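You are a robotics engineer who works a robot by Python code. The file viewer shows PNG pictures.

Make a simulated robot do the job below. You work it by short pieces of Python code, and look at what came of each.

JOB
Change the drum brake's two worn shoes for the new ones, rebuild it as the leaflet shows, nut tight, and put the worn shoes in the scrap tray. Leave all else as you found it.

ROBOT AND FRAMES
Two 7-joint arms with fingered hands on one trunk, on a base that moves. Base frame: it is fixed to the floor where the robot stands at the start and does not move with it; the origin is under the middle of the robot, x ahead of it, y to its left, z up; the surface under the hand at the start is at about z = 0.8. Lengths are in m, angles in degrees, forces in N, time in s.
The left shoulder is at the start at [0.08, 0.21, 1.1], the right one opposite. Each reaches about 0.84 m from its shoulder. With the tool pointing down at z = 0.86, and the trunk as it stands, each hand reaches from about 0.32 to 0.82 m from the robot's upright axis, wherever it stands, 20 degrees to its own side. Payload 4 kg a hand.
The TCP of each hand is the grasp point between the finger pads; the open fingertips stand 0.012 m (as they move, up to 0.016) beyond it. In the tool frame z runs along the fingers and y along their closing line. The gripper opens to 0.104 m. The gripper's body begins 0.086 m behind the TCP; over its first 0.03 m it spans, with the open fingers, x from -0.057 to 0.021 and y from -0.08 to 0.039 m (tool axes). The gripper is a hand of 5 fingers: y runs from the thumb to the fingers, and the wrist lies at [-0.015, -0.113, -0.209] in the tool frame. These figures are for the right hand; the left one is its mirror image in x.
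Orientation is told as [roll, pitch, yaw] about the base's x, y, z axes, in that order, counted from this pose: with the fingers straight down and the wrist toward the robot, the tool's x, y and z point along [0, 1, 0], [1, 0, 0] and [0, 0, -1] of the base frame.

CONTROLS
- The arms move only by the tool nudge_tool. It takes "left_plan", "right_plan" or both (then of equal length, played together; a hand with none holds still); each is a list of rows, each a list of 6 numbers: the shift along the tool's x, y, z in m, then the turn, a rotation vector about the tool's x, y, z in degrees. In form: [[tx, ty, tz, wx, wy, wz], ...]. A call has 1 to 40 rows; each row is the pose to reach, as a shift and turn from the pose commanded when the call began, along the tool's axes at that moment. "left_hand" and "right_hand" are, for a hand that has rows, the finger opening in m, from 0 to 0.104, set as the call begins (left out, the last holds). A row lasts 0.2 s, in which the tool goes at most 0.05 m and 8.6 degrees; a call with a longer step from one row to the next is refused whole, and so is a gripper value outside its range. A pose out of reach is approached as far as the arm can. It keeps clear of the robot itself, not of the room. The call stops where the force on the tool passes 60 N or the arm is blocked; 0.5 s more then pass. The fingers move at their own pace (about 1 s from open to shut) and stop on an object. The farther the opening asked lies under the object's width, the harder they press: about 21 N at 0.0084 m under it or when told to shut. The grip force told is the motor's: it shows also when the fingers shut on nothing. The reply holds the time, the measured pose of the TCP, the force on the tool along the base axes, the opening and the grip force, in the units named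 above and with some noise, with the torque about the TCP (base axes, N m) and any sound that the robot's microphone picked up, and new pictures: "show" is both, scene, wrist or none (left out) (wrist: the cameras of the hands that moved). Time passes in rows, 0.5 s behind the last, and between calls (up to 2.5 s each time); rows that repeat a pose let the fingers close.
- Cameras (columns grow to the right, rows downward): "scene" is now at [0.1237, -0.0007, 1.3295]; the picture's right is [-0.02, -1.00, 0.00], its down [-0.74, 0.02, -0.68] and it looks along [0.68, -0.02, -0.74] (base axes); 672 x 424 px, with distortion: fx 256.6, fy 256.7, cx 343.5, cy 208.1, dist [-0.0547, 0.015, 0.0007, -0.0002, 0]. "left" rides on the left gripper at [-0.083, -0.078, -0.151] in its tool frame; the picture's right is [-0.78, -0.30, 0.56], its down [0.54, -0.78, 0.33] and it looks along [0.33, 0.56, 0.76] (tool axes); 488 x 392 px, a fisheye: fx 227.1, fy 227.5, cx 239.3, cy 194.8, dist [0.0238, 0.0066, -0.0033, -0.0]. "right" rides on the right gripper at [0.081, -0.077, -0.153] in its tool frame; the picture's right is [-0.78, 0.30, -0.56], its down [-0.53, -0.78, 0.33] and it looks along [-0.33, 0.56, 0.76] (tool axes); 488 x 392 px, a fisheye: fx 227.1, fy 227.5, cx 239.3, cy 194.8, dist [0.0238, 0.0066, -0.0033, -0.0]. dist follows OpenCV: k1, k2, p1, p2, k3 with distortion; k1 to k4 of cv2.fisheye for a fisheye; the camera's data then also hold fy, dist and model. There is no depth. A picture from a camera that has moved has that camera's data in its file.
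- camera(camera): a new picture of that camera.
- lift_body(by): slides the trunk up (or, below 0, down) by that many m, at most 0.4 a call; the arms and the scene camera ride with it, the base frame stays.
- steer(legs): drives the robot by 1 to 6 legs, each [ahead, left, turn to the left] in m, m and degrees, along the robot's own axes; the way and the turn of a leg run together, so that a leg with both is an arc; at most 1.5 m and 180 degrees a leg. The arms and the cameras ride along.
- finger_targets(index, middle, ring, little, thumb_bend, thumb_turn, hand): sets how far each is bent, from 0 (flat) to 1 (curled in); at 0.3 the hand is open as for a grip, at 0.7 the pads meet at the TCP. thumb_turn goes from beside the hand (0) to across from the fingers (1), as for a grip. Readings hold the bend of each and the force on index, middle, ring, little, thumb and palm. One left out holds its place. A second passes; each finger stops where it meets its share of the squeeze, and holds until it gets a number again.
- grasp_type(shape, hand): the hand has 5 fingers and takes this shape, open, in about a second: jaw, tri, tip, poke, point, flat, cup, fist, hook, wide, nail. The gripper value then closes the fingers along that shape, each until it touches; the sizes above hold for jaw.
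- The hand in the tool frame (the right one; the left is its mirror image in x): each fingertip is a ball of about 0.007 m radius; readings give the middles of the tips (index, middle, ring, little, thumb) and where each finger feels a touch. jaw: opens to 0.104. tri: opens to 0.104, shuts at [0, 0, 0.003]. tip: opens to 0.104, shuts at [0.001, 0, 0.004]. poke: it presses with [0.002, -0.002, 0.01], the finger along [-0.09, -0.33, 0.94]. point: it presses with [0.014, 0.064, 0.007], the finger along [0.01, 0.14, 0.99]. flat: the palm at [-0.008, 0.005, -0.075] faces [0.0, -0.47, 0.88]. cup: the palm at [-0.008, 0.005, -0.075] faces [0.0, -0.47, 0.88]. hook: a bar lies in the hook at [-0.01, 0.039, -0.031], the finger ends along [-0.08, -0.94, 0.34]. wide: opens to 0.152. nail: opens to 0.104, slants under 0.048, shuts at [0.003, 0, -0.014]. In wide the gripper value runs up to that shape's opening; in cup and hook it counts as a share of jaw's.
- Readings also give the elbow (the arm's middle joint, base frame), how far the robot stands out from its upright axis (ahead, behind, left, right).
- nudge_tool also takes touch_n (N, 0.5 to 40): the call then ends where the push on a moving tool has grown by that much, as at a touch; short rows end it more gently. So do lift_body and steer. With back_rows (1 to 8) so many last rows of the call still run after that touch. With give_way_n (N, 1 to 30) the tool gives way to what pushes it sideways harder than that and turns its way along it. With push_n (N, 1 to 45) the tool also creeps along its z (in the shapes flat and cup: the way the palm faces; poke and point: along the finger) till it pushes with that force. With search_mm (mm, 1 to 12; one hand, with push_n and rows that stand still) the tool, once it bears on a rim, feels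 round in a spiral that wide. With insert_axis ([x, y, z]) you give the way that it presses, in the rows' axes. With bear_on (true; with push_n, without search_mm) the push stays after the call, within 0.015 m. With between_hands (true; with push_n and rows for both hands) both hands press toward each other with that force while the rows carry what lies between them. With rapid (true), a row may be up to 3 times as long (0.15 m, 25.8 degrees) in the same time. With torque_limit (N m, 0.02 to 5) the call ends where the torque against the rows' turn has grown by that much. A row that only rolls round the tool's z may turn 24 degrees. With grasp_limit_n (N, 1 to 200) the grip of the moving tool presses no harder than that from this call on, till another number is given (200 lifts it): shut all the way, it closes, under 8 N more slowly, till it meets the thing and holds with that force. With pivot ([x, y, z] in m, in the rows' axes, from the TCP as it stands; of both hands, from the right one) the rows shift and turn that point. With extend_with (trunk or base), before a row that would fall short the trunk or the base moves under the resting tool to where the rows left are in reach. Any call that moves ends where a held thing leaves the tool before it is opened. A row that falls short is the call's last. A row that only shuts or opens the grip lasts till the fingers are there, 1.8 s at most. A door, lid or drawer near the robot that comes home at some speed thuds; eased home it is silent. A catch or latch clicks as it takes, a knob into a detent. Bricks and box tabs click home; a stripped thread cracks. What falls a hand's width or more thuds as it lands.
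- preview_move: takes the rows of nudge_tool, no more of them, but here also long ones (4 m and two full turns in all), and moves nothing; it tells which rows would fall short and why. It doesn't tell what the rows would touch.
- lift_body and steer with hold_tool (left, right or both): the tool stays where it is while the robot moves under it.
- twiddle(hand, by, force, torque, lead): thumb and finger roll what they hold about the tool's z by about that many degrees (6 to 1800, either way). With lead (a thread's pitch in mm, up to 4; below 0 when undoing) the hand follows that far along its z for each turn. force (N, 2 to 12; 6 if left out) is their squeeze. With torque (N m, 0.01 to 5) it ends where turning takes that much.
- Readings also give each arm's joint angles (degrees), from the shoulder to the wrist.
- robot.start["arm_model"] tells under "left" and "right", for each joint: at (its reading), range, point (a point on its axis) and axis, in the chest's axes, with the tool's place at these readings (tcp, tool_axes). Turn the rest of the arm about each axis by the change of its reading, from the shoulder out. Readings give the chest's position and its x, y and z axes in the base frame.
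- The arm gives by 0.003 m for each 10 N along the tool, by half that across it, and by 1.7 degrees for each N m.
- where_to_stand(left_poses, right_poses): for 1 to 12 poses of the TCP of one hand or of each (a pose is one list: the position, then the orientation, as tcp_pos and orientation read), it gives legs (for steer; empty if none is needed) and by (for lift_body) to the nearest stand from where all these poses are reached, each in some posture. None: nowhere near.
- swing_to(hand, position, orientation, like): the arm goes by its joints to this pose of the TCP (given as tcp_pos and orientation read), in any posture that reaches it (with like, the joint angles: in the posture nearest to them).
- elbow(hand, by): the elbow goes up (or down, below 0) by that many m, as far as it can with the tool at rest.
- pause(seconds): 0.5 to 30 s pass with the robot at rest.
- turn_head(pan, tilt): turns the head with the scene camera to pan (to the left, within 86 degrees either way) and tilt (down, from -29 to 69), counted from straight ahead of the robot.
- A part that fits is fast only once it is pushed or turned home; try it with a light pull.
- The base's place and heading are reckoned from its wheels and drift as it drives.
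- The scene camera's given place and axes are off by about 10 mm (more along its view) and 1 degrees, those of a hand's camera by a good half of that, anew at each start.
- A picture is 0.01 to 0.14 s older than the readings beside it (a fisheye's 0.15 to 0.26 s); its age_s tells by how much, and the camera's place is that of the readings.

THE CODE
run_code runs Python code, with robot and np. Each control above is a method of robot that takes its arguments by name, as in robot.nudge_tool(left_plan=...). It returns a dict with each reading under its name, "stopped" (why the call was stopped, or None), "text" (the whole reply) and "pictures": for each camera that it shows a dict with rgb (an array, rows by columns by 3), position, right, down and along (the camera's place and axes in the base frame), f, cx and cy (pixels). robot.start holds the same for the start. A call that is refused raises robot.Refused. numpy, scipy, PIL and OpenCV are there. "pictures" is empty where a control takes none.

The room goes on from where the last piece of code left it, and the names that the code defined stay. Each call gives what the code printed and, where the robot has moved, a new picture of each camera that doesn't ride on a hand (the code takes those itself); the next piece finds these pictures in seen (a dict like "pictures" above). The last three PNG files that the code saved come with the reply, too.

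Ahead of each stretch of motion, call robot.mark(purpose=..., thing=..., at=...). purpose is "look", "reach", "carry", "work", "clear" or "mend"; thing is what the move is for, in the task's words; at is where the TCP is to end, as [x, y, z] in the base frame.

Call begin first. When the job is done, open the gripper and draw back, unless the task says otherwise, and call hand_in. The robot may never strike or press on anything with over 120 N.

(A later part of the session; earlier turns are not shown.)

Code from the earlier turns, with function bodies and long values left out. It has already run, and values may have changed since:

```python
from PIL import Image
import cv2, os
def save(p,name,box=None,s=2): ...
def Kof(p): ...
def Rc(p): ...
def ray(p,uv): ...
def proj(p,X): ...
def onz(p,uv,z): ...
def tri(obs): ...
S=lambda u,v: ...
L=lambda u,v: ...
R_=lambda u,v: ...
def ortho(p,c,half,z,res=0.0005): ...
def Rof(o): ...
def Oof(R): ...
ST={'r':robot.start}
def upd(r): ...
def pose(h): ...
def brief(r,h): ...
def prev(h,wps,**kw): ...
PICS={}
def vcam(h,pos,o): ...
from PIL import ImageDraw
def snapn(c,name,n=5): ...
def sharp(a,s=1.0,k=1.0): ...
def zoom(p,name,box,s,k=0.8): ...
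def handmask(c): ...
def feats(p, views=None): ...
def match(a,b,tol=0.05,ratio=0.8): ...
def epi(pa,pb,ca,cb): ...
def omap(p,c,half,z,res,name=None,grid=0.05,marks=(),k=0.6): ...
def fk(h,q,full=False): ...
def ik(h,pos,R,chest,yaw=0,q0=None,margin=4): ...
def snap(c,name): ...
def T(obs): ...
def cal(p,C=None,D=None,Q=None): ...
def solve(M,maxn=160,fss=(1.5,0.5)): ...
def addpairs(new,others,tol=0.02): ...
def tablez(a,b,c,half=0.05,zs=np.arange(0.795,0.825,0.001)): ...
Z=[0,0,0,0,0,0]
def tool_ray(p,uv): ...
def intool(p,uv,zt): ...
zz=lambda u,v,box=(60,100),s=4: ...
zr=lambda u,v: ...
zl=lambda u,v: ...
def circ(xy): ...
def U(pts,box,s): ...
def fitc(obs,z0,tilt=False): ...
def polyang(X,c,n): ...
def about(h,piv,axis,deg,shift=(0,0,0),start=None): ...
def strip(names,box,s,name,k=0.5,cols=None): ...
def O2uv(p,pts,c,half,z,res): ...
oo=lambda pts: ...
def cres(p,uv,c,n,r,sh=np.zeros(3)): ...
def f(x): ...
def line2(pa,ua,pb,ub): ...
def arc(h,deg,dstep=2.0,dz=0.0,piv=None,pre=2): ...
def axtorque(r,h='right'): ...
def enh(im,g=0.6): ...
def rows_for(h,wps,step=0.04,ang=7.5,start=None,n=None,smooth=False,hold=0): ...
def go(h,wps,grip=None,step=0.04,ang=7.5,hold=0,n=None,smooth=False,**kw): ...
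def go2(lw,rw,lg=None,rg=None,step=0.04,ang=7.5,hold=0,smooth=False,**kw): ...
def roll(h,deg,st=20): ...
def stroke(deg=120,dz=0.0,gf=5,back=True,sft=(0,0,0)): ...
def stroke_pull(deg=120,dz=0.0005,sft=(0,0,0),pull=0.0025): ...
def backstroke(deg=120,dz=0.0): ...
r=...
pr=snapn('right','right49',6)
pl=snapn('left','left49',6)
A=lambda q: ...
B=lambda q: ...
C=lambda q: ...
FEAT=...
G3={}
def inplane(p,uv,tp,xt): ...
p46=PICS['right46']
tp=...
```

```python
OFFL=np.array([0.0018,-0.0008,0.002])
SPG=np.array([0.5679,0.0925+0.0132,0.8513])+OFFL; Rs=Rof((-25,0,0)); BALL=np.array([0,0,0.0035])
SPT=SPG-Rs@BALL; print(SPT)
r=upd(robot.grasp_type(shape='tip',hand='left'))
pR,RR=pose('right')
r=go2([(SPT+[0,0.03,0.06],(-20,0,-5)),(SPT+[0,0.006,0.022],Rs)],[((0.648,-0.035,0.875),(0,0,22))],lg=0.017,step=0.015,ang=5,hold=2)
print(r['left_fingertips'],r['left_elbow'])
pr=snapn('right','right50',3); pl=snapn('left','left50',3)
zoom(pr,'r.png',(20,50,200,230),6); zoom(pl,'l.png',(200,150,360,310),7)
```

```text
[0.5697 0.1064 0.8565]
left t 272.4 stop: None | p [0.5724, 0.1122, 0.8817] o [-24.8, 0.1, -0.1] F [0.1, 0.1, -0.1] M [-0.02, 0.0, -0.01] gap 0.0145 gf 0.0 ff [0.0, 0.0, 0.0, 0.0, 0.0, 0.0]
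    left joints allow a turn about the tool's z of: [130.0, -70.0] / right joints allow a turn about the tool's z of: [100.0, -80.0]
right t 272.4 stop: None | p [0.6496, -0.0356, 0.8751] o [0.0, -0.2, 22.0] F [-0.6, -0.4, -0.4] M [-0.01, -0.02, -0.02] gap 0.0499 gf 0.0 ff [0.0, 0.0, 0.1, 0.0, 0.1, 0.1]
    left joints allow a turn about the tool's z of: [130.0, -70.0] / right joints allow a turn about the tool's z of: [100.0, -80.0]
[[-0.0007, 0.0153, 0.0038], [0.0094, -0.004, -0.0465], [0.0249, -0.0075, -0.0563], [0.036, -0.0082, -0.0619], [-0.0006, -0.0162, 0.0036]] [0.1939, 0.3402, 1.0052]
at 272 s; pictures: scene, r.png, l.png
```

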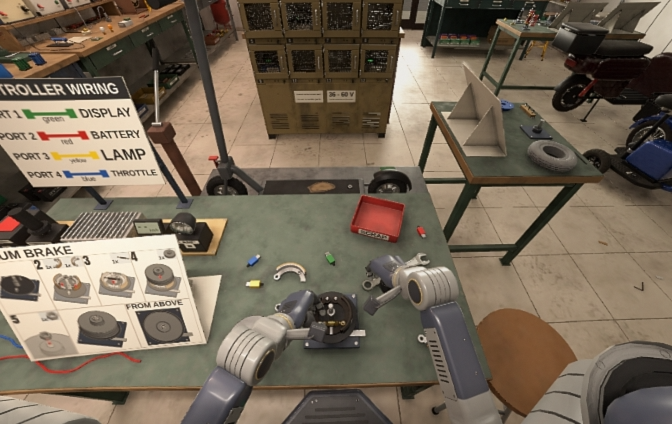

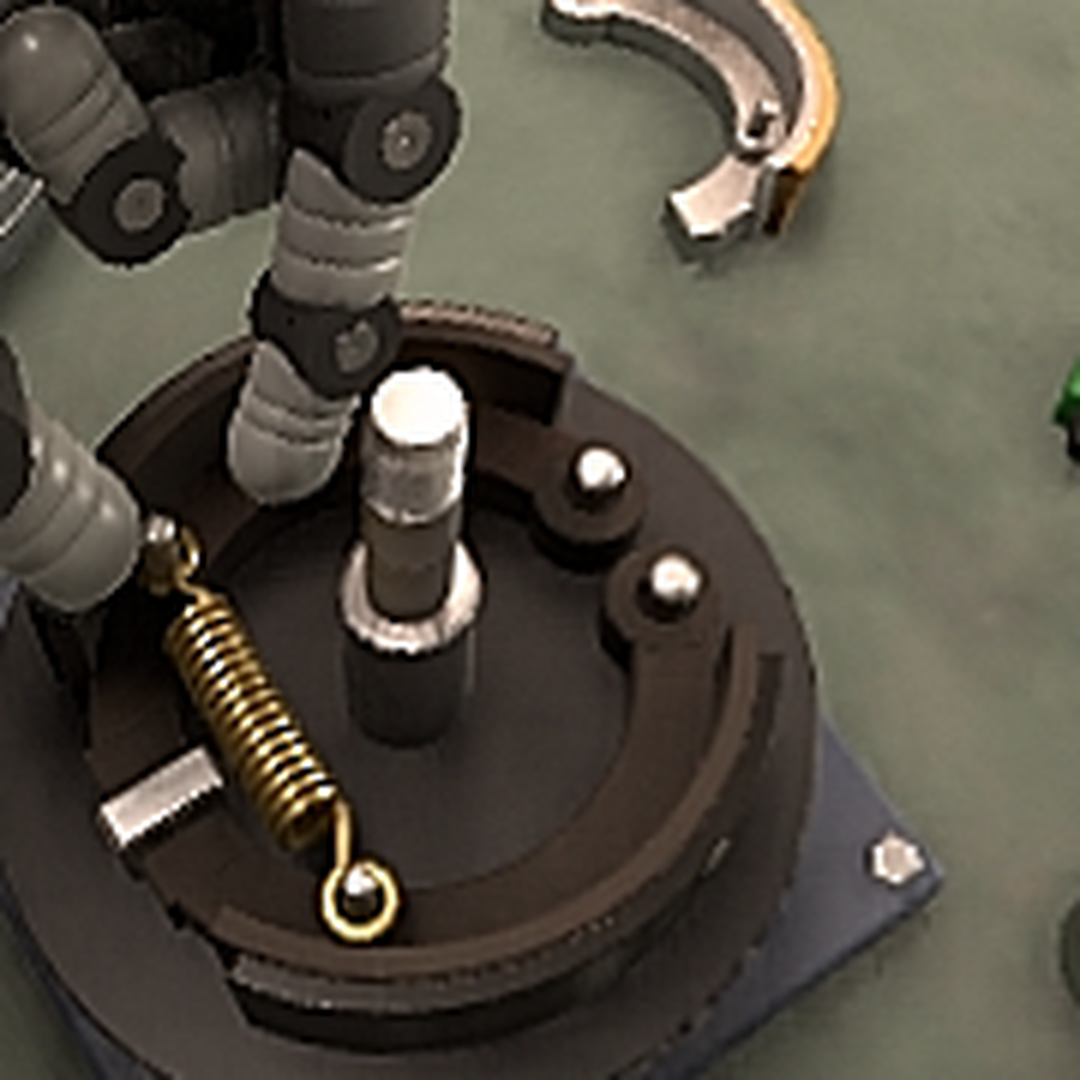

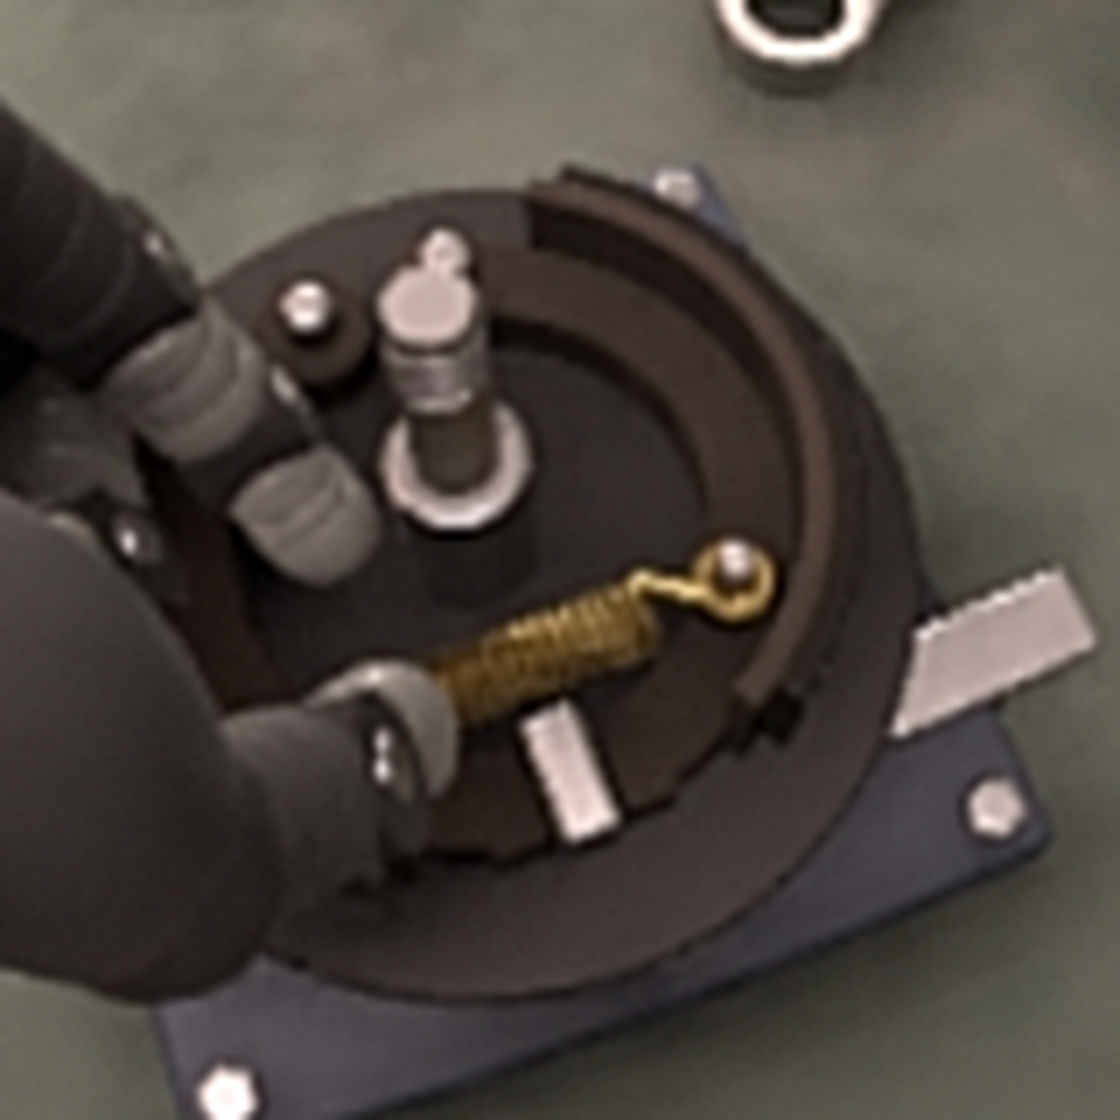

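```python
A=lambda q:(pr,U([q],(20,50),6)[0]); B=lambda q:(pl,U([q],(200,150),7)[0]); pL,RL=pose('left'); ft=np.array(ST['r']['left_fingertips'])
ax,e=T([A((419,405)),B((426,305))]); pr_,e2=T([A((357,881)),B((735,559))]); ti,e3=T([A((281,452)),B((321,527))])
print(ax,e,pr_,e2,ti,e3,pL+RL@ft[0])
Rs=Rof((-23,0,4)); SPG=np.array([0.5679,0.0925+0.012,0.8513])+OFFL; SPT=SPG-Rs@BALL
r=go('left',[(SPT+[0,0.001,0.012],Rs)],step=0.008,hold=1)
r=go('left',[(SPT,Rs)],step=0.003,touch_n=2.5,hold=1); print(r.get('left_touch'),SPT)
pr=snapn('right','right51',3); pl=snapn('left','left51',3)
zoom(pr,'r.png',(20,90,160,220),7); zoom(pl,'l.png',(200,170,340,300),7)
```

```text
[0.5913 0.0905 0.9057] [array([ 0.9, -1.1]), array([0.6, 0.9])] [0.5666 0.0625 0.8639] [array([ 0.7, -1. ]), array([0.7, 0.8])] [0.5829 0.1093 0.8808] [array([ 0.9, -1.2]), array([0.7, 1. ])] [0.5877 0.1099 0.8785]
left t 273.3 stop: None | p [0.5706, 0.1067, 0.8683] o [-22.9, 0.1, 4.2] F [0.2, 0.3, 0.5] M [0.03, -0.01, 0.01] gap 0.0153 gf 0.1 ff [0.0, 0.0, 0.1, 0.0, 0.1, 0.0]
    left joints allow a turn about the tool's z of: [130.0, -70.0]
left t 274.9 stop: stopped in row 5 (left hand): the force on the tool changed by as much as was asked; the commanded pose now lies on the row's line, as far along as the tool got | p [0.5676, 0.1065, 0.8591] o [-22.9, 0.1, 4.2] F [-0.3, 0.7, 1.4] M [0.01, -0.01, 0.01] gap 0.0156 gf 0.0 ff [0.0, 0.0, 0.0, 0.0, 1.2, 0.0]
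    left joints allow a turn about the tool's z of: [130.0, -70.0] / stopped in row 5 (left hand): the force on the tool changed by as much as was asked; the commanded pose now lies on the row's line, as far along as the tool got
[None, None, None, None, [0.0045, -0.017, 0.011]] [0.5696 0.1051 0.8565]
at 275 s; pictures: scene, r.png, l.png
```

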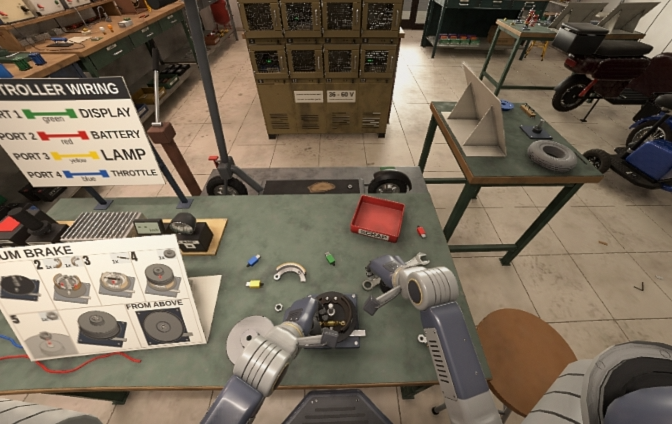

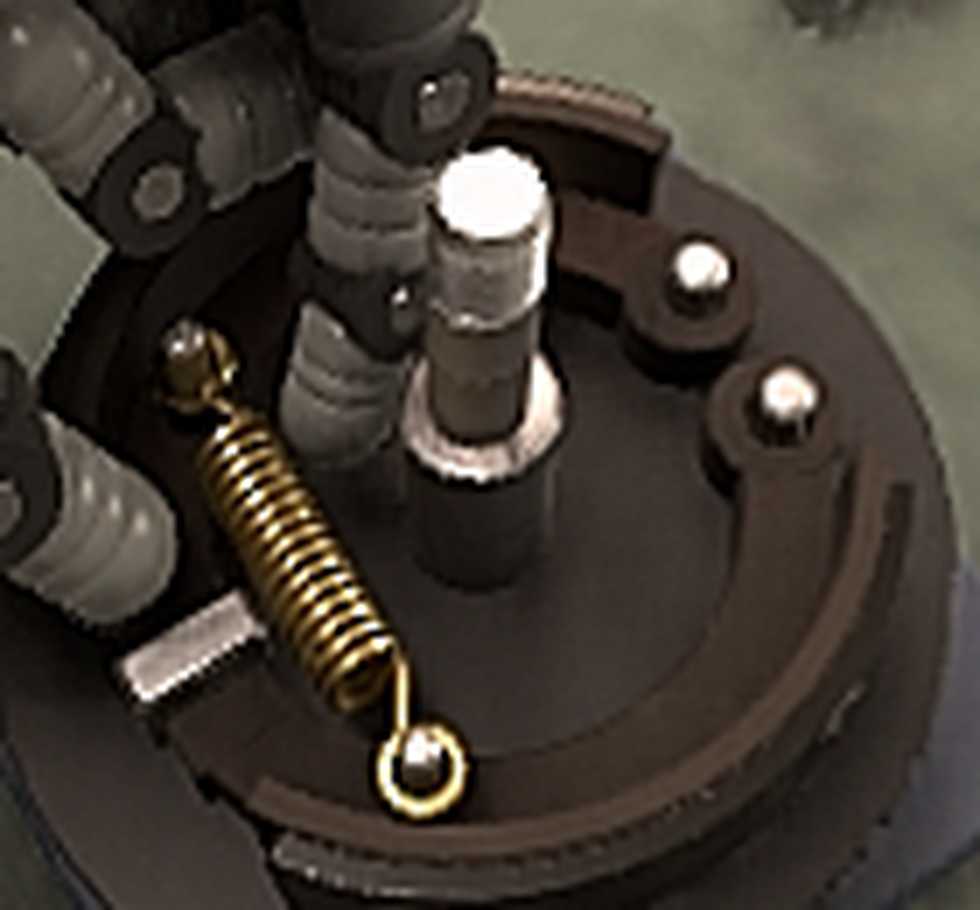

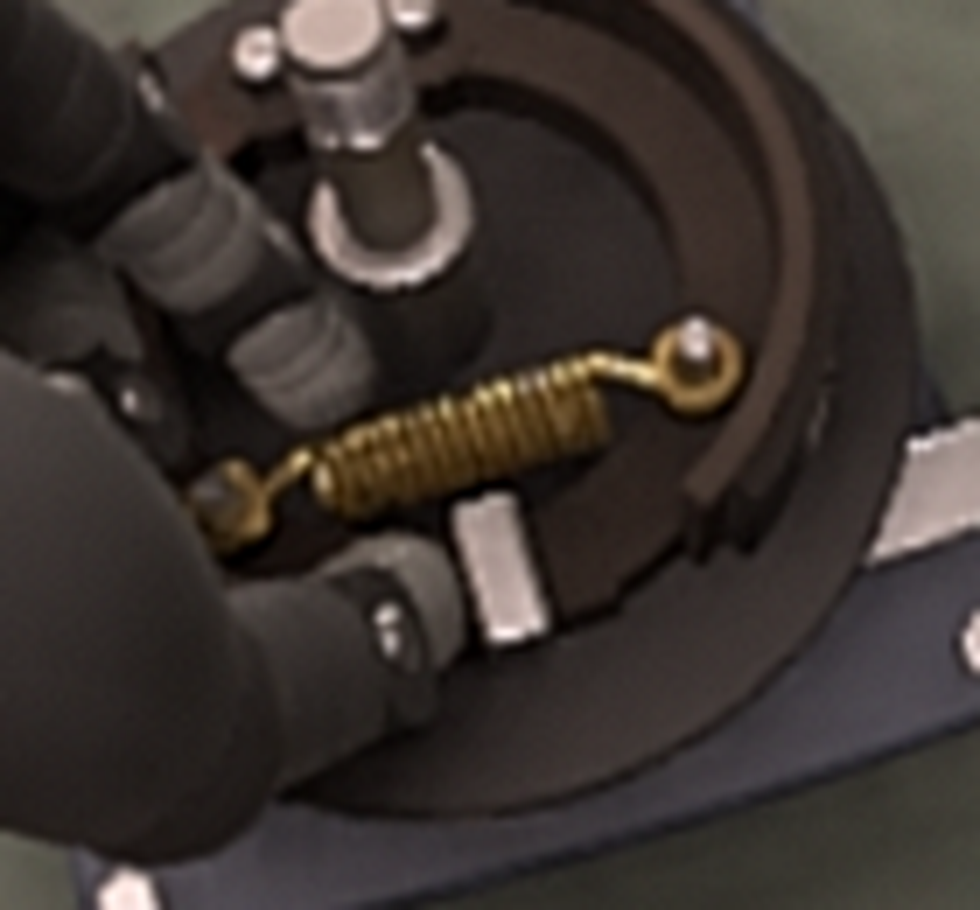

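```python
pL,RL=pose('left'); th=pL+RL@np.array(ST['r']['left_fingertips'][4])
w=about('left',th,RL[:,0],8,(0.001,0,0.0004)); print(w[0],Oof(w[1]))
r=go('left',[w],ang=3,touch_n=3); print(r.get('left_touch'))
r=upd(robot.nudge_tool(left_plan=[Z]*6,left_hand=0.0,grasp_limit_n=8)); brief(r,'left'); print(r['left_fingertips'],r.get('left_touch'))
pr=snapn('right','right52',3); pl=snapn('left','left52',3)
zoom(pr,'r.png',(20,90,160,220),7); zoom(pl,'l.png',(200,170,340,300),7)
```

```text
[0.569  0.1056 0.8574] [-23.107    7.4657   1.069 ]
left t 275.9 stop: None | p [0.5692, 0.1063, 0.857] o [-23.3, 7.3, 0.9] F [-0.3, 0.1, 0.1] M [-0.01, 0.01, 0.02] gap 0.0164 gf 0.2 ff [0.3, 0.0, 0.0, 0.0, 0.3, 0.0]
    left joints allow a turn about the tool's z of: [240.0, -60.0]
[[-0.0072, 0.0205, 0.0014], None, None, None, None]
left t 277.8 stop: None | p [0.5697, 0.1062, 0.8572] o [-23.3, 7.2, 1.0] F [1.8, -0.3, 0.3] M [0.03, 0.0, 0.03] gap 0.008 gf 3.8 ff [3.7, 0.0, 0.0, 0.0, 3.4, 0.0]
    left joints allow a turn about the tool's z of: [240.0, -60.0]
[[-0.0008, 0.0094, 0.0042], [0.0086, -0.0031, -0.0542], [0.0252, -0.0057, -0.0611], [0.0362, -0.0068, -0.0668], [-0.0011, -0.0128, 0.0014]] [[-0.0006, 0.0043, 0.004], None, None, None, [0.0011, -0.0086, 0.0032]]
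at 278 s; pictures: scene, r.png, l.png
```

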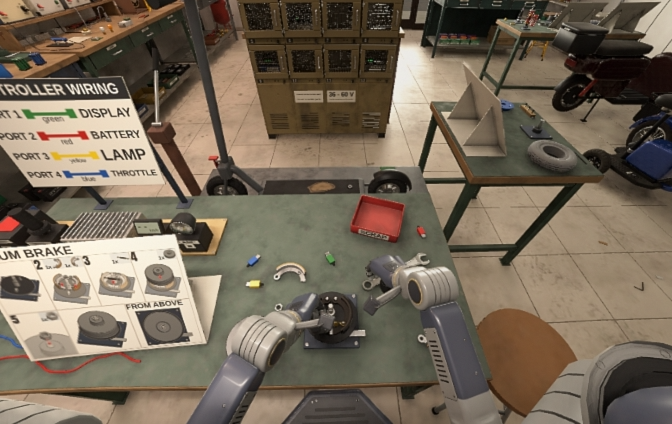

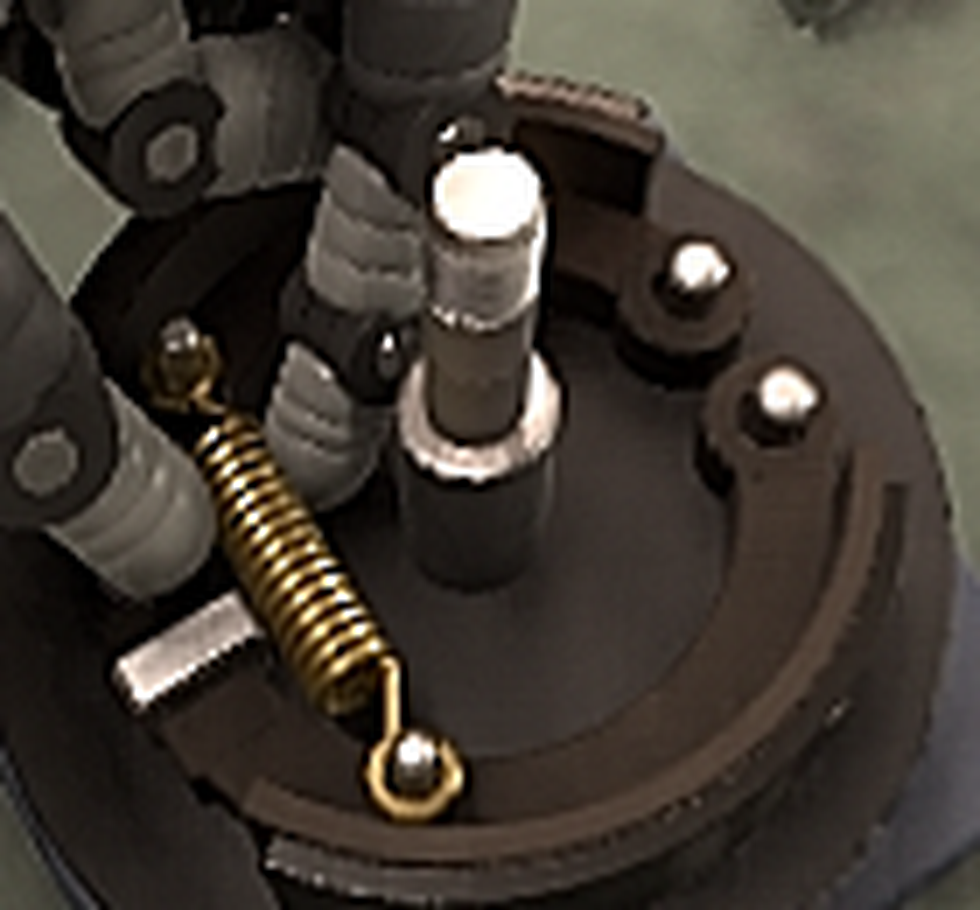

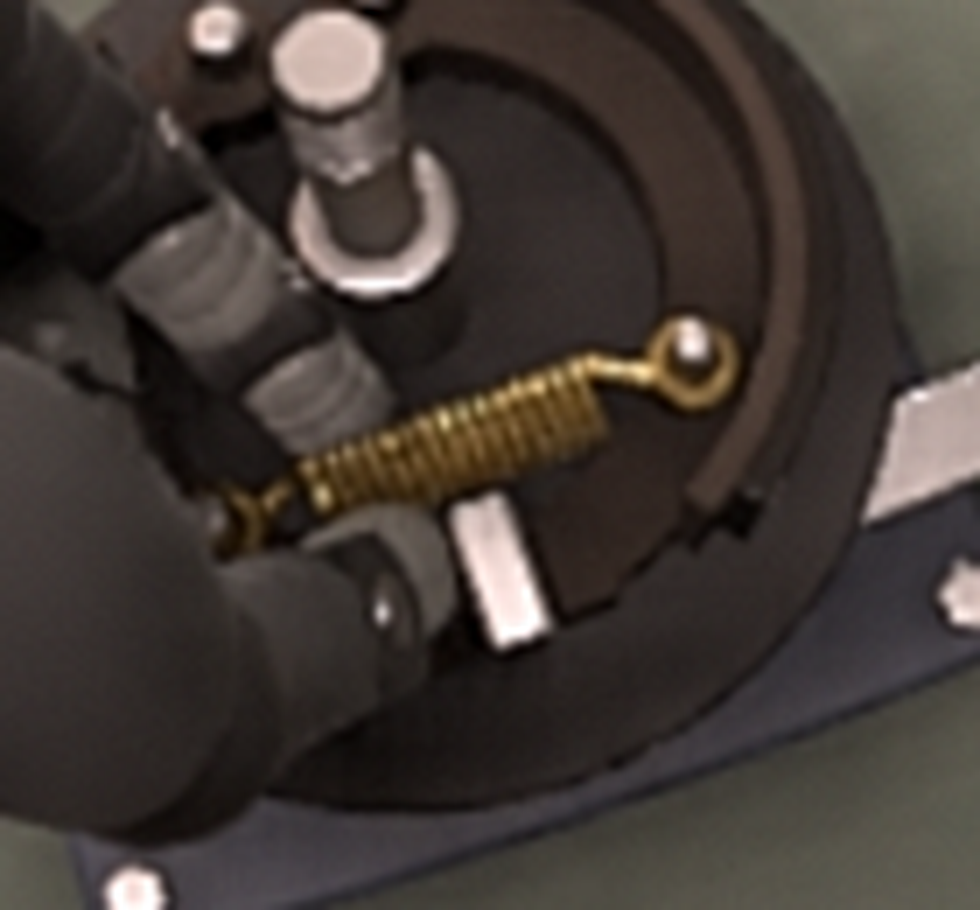

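```python
pL,RL=pose('left'); SPRING0=(pL.copy(),RL.copy())
robot.mark(purpose='carry',thing='spring (off the posts)',at=list(pL+[0,0,0.03]))
rows=[Z]*3+rows_for('left',[(pL+[0,0,0.005],RL)],step=0.001)
r=upd(robot.nudge_tool(left_plan=rows+[rows[-1]]*2,touch_n=8)); brief(r,'left'); print(r['left_fingertips'],r.get('left_touch'),r.get('left_mean force'))
pr=snapn('right','right53',3); pl=snapn('left','left53',3)
zoom(pr,'r.png',(20,90,160,220),7); zoom(pl,'l.png',(200,170,340,300),7)
```

```text
left t 280.2 stop: None | p [0.5694, 0.1059, 0.8603] o [-23.3, 7.2, 1.0] F [1.1, -0.1, -0.4] M [0.0, -0.01, 0.0] gap 0.008 gf 4.1 ff [3.4, 0.0, 0.0, 0.1, 2.6, 0.0]
    left joints allow a turn about the tool's z of: [250.0, -60.0]
[[-0.0005, 0.0097, 0.0045], [0.0086, -0.0031, -0.055], [0.0256, -0.006, -0.0616], [0.037, -0.0057, -0.0683], [0.0, -0.0124, 0.0025]] [[-0.0008, 0.0053, 0.0043], None, None, None, [-0.0008, -0.0059, 0.0028]] [0.59, 0.17, -0.66]
at 280 s; pictures: scene, r.png, l.png
```

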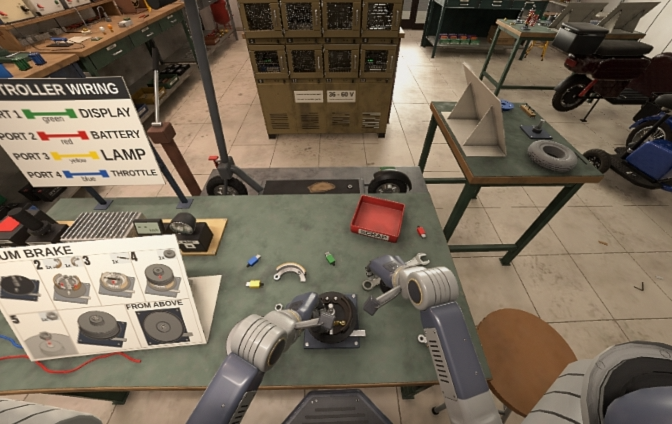

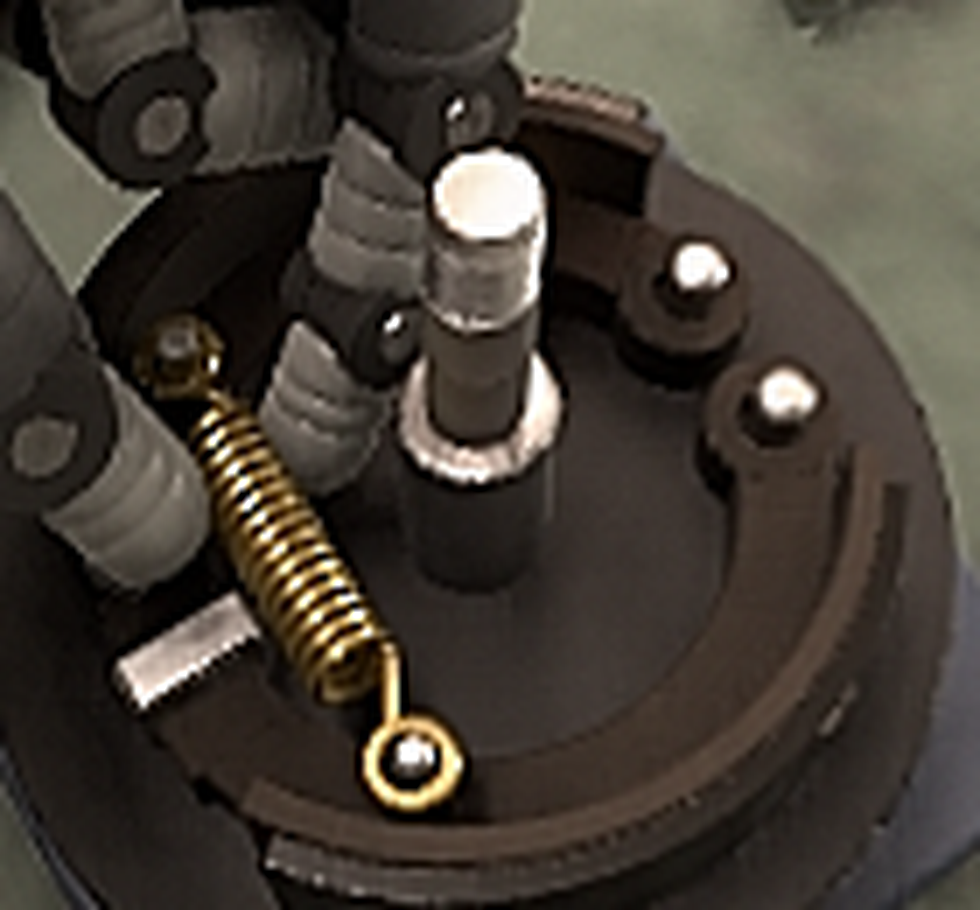

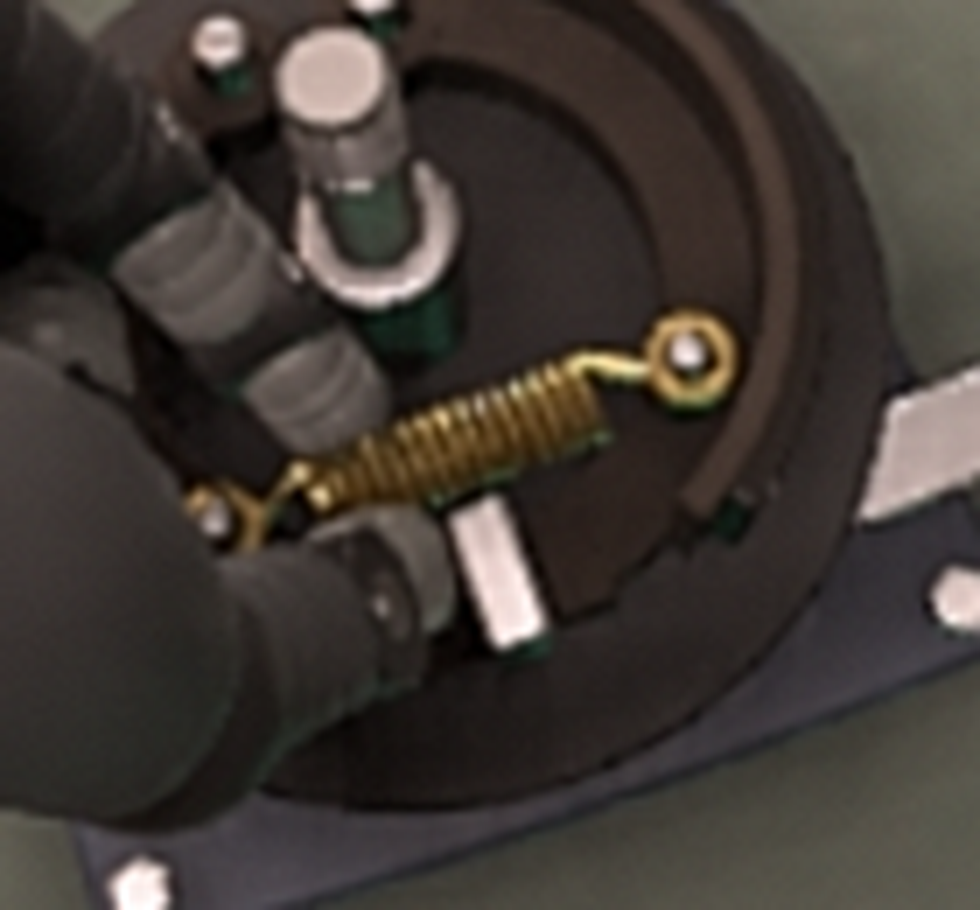

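```python
pL,RL=pose('left')
r=go('left',[(pL+[0,0,0.012],RL),(pL+[-0.012,0.004,0.035],RL)],step=0.005,hold=1); print(r['left_fingertips'],r.get('left_touch'))
pr=snapn('right','right54',3); pl=snapn('left','left54',3)
zoom(pr,'r.png',(10,60,160,220),6); zoom(pl,'l.png',(200,170,340,300),7)
```

```text
left t 282.1 stop: None | p [0.5574, 0.1088, 0.8968] o [-23.3, 7.2, 1.0] F [0.5, 0.0, -0.3] M [-0.04, 0.02, -0.02] gap 0.008 gf 3.4 ff [3.0, 0.1, 0.1, 0.0, 3.0, 0.0]
    left joints allow a turn about the tool's z of: [130.0, -50.0]
[[-0.0005, 0.0097, 0.0045], [0.0086, -0.0031, -0.055], [0.0256, -0.006, -0.0616], [0.037, -0.0057, -0.0683], [0.0005, -0.0131, 0.0035]] [[-0.0015, 0.0035, 0.0035], None, None, None, [-0.0015, -0.0062, 0.0024]]
at 282 s; pictures: scene, r.png, l.png
```

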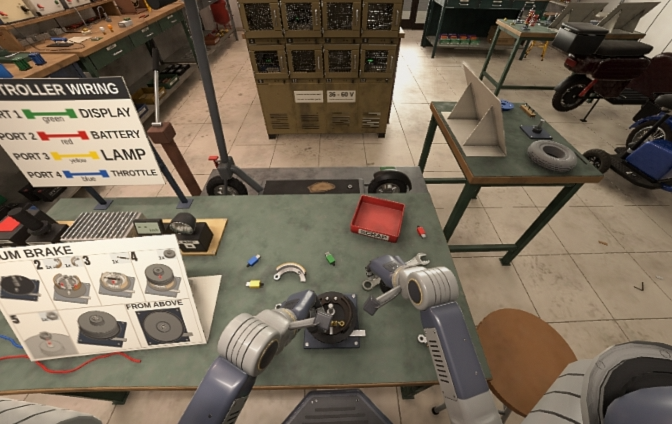

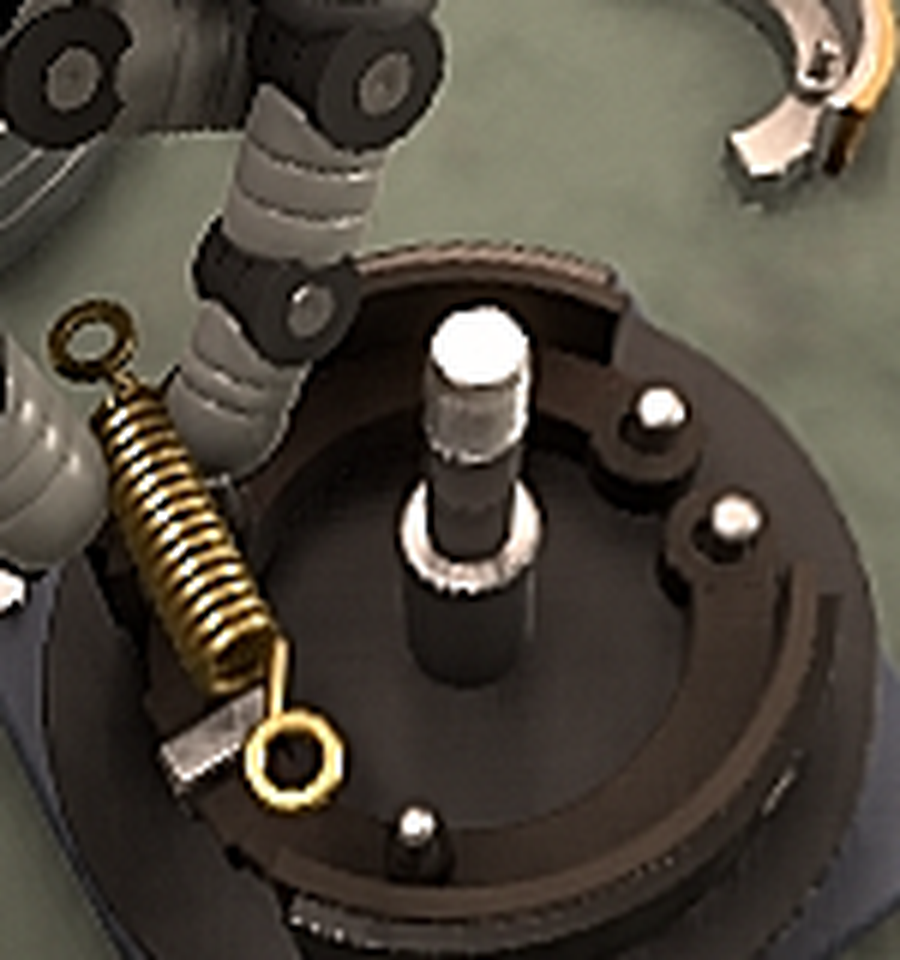

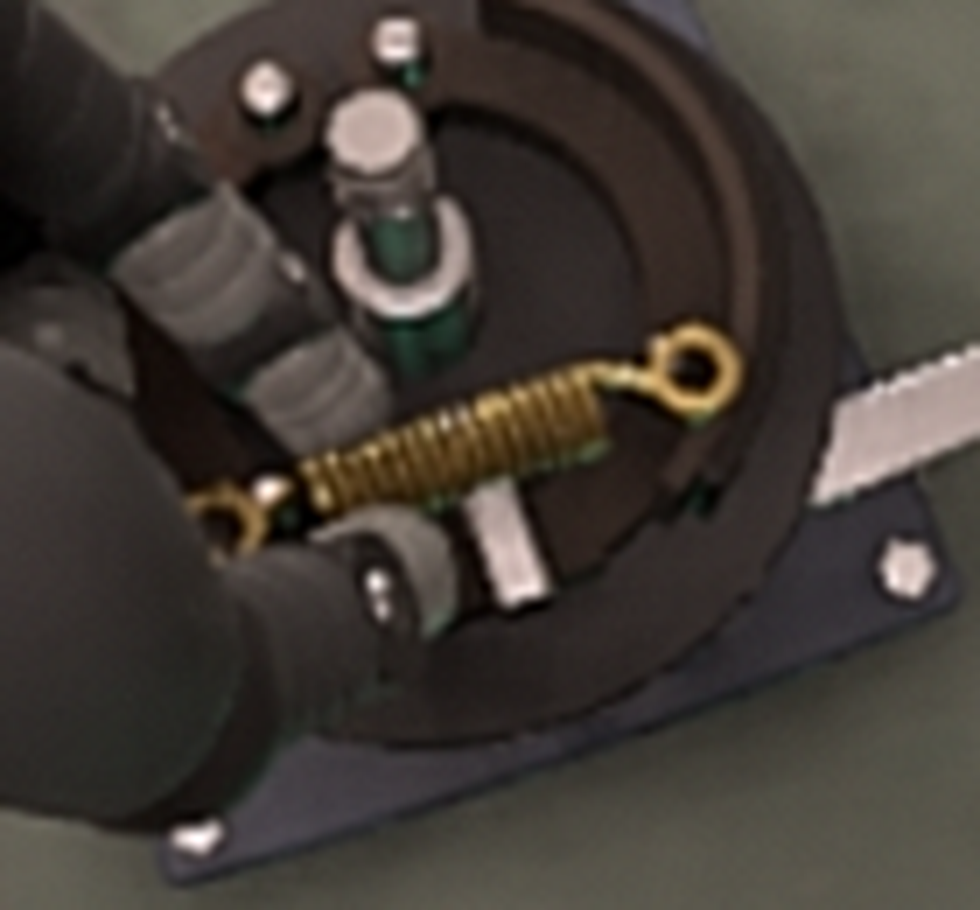

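```python
CB=np.array([0.593,0.092])
def wallpose(az,rad,inside,pitch,z=0.8555):
    yaw=az+180 if inside else az; yaw=(yaw+180)%360-180
    Rw=Rof((0,pitch,yaw)); b=np.r_[CB+rad*np.array([np.cos(np.radians(az)),np.sin(np.radians(az))]),z]
    return b-Rw@BALL,Rw
W1=wallpose(-97,0.049,True,-8,0.8545); print(W1[0],Oof(W1[1]))
pL,RL=pose('left')
robot.mark(purpose='reach',thing='worn shoe (right)',at=list(W1[0]))
r=upd(robot.grasp_type(shape='tri',hand='right'))
r=go2([((0.535,0.20,0.92),RL),((0.505,0.36,0.905),RL)],[((0.625,0.0,0.905),(0,-5,55)),(W1[0]+[0,-0.002,0.022],W1[1])],rg=0.017,step=0.022,hold=1,smooth=True)
print(r['right_fingertips'],r.get('left_touch'),r['right_elbow'],r['left_elbow'])
pr=snapn('right','right55',3); pl=snapn('left','left55',3)
zoom(pr,'r.png',(100,120,320,320),5); zoom(pl,'l.png',(180,0,488,300),4)
omap(PICS['right4'],(0.935,-0.065),0.12,0.84,0.0004,'o.png',grid=0.02)
```

```text
[0.587  0.0429 0.858 ] [ 0. -8. 83.]
left t 286.9 stop: None | p [0.5067, 0.3605, 0.9049] o [-23.3, 7.2, 1.0] F [-0.1, -0.1, 0.0] M [-0.03, 0.01, 0.0] gap 0.0094 gf 3.4 ff [2.8, 0.0, 0.0, 0.0, 2.8, 0.0]
    left joints allow a turn about the tool's z of: [200.0, -70.0] / right joints allow a turn about the tool's z of: [140.0, -30.0]
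right t 286.9 stop: None | p [0.5859, 0.0431, 0.8771] o [0.1, -7.8, 82.7] F [0.8, -0.4, 0.0] M [0.02, 0.01, -0.02] gap 0.0175 gf 0.1 ff [0.0, 0.0, 0.1, 0.0, 0.0, 0.0]
    left joints allow a turn about the tool's z of: [200.0, -70.0] / right joints allow a turn about the tool's z of: [140.0, -30.0]
[[0.0085, 0.0156, 0.0034], [-0.0086, 0.0151, 0.0039], [-0.0242, -0.0069, -0.0549], [-0.0368, -0.0081, -0.0624], [0.0002, -0.0171, 0.0026]] [[-0.0007, 0.0051, 0.0053], None, None, None, [-0.0012, -0.0055, 0.0023]] [0.3019, -0.1243, 0.9703] [0.17, 0.2984, 1.0152]
at 287 s; pictures: scene, r.png, l.png, o.png
```

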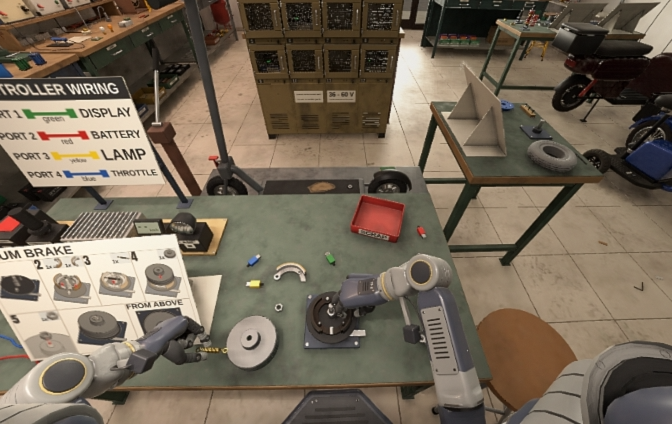

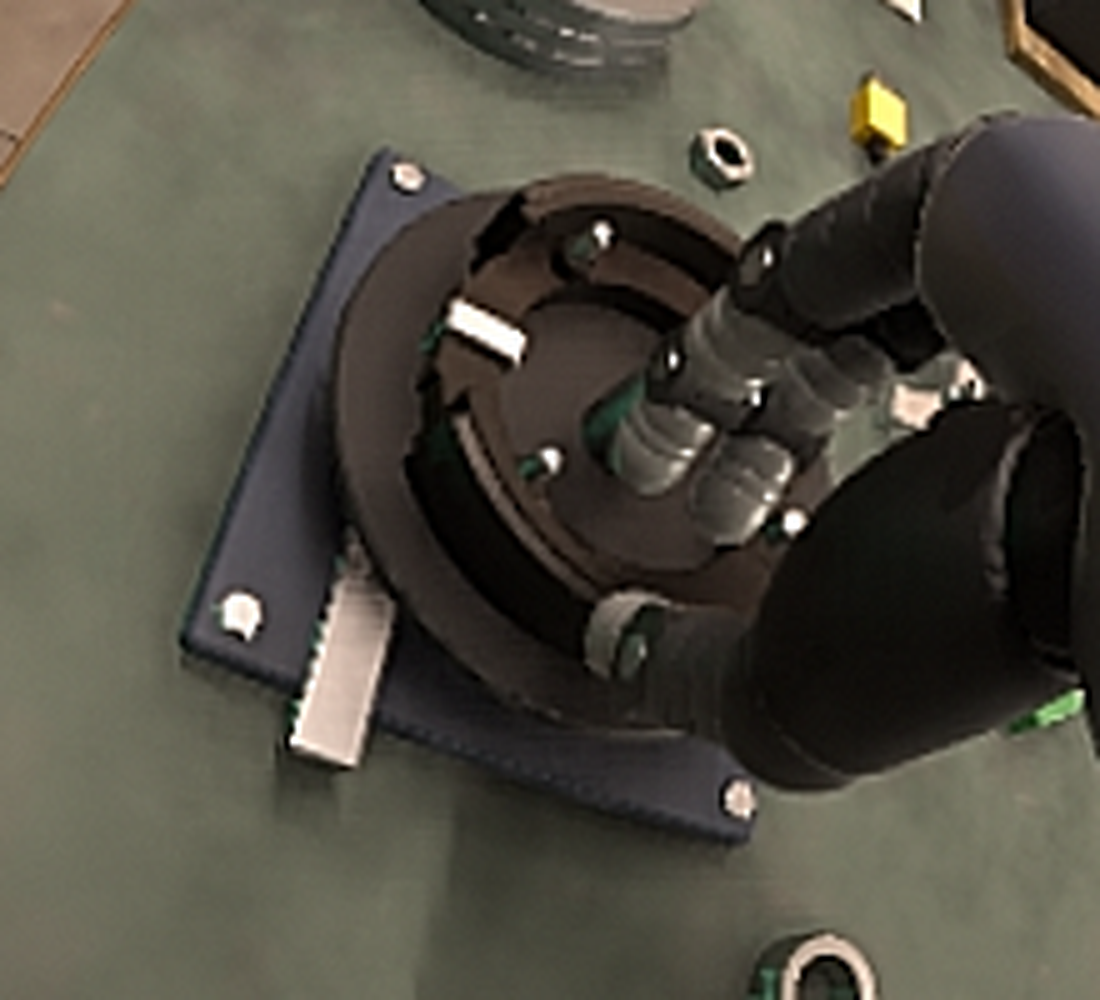

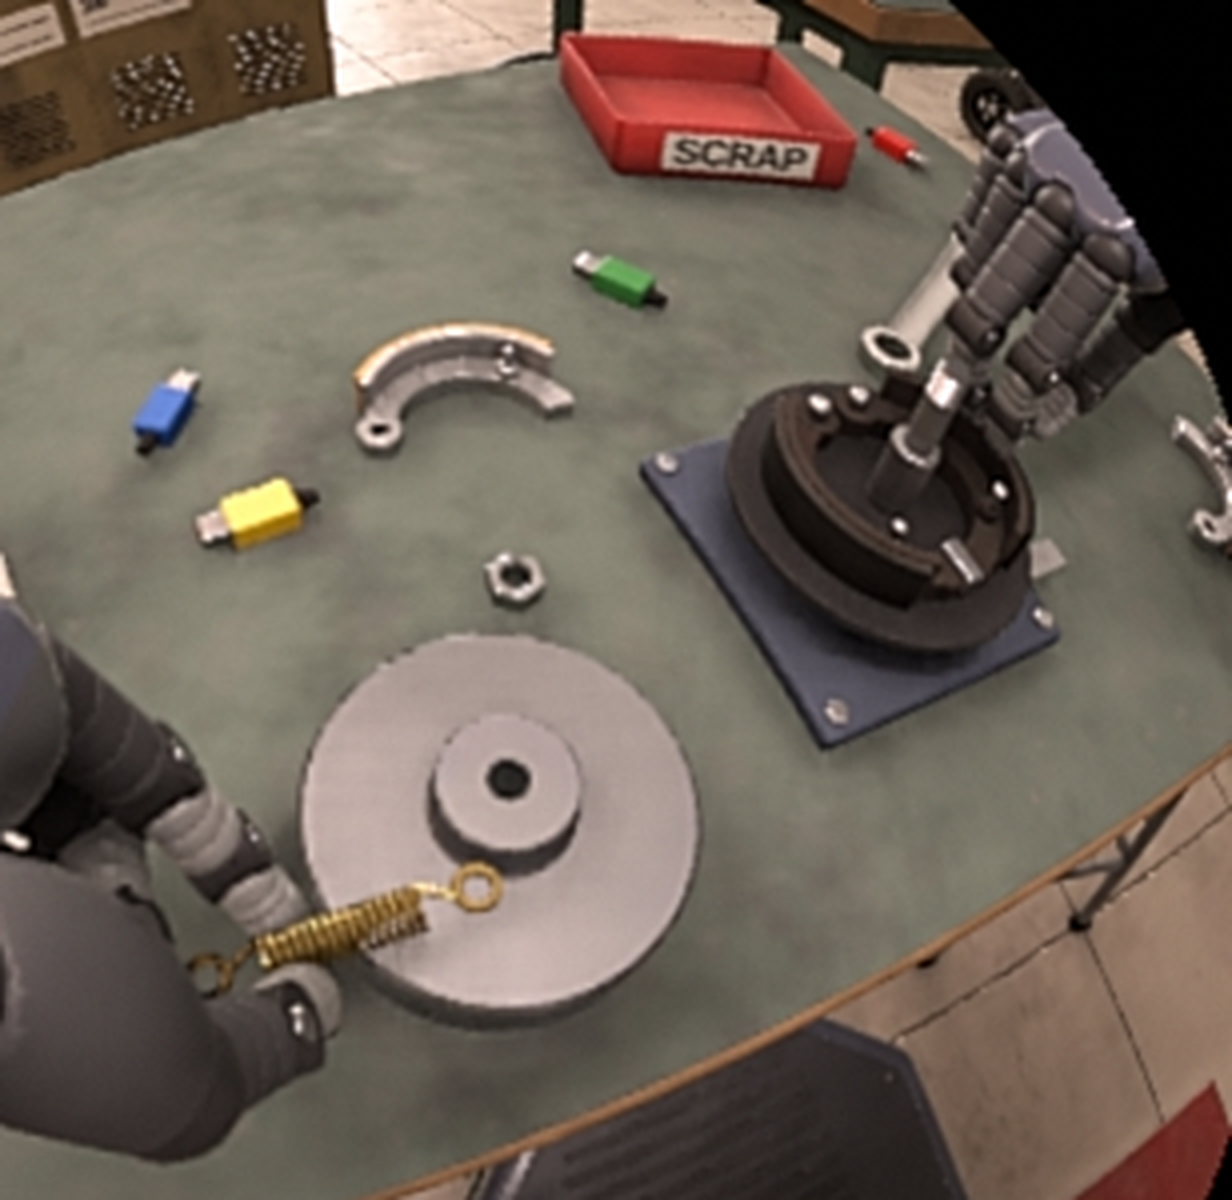

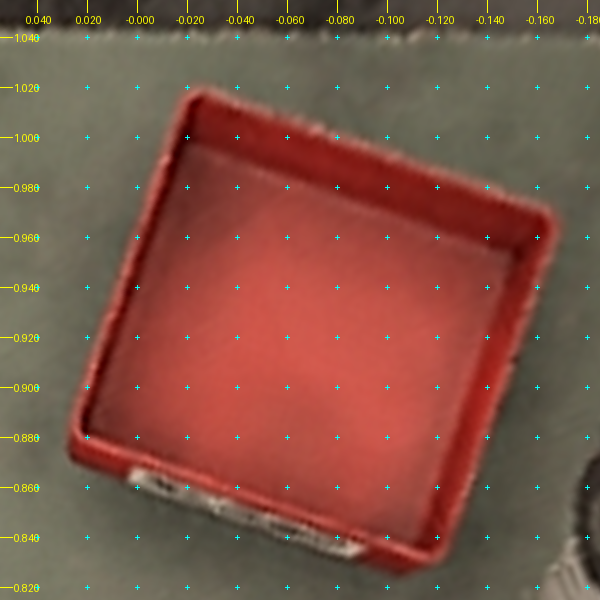

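```python
print('postR seen at',onz(cal(pr),U([(551,459)],(100,120),5)[0],0.857),'pinR',onz(cal(pr),U([(793,520)],(100,120),5)[0],0.849),'postL',onz(cal(pr),U([(603,232)],(100,120),5)[0],0.857))
r=go('right',[(W1[0]+[0,0,-0.0005],W1[1])],step=0.004,touch_n=3,hold=1); print(r.get('right_touch'))
r=upd(robot.nudge_tool(right_plan=[Z]*7,right_hand=0.0,grasp_limit_n=14)); brief(r,'right'); print(r['right_fingertips'],r.get('right_touch'))
pr=snapn('right','right56',2); pl=snapn('left','left56',2)
zoom(pr,'r.png',(100,120,320,320),5); zoom(pl,'l.png',(340,40,470,180),7)
```

```text
postR seen at [0.5687 0.0629 0.857 ] pinR [0.6329 0.081  0.849 ] postL [0.5694 0.1221 0.857 ]
right t 288.2 stop: stopped in row 4 (right hand): the force on the tool changed by as much as was asked; the commanded pose now lies on the row's line, as far along as the tool got | p [0.5876, 0.0427, 0.8698] o [0.1, -8.1, 82.9] F [1.7, -1.8, 0.5] M [0.11, 0.06, -0.1] gap 0.017 gf 0.1 ff [0.0, 2.5, 0.1, 0.0, 0.1, 0.0]
    right joints allow a turn about the tool's z of: [140.0, -40.0] / stopped in row 4 (right hand): the force on the tool changed by as much as was asked; the commanded pose now lies on the row's line, as far along as the tool got
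[None, [-0.0029, 0.0474, -0.0257], None, None, None]
right t 290.8 stop: None | p [0.5875, 0.0429, 0.8713] o [0.0, -7.9, 83.3] F [-0.4, 0.9, 1.5] M [0.04, -0.01, 0.0] gap 0.0001 gf 13.8 ff [0.0, 10.0, 0.0, 0.0, 12.8, 0.0]
    right joints allow a turn about the tool's z of: [140.0, -40.0]
[[0.0079, 0.0017, 0.0026], [-0.0079, 0.0042, 0.0032], [-0.025, -0.0051, -0.0653], [-0.0371, -0.0069, -0.0695], [-0.0002, -0.0061, 0.0041]] [None, [-0.0102, 0.0009, 0.0102], None, None, [-0.0015, -0.0041, 0.0078]]
at 291 s; pictures: scene, r.png, l.png
```

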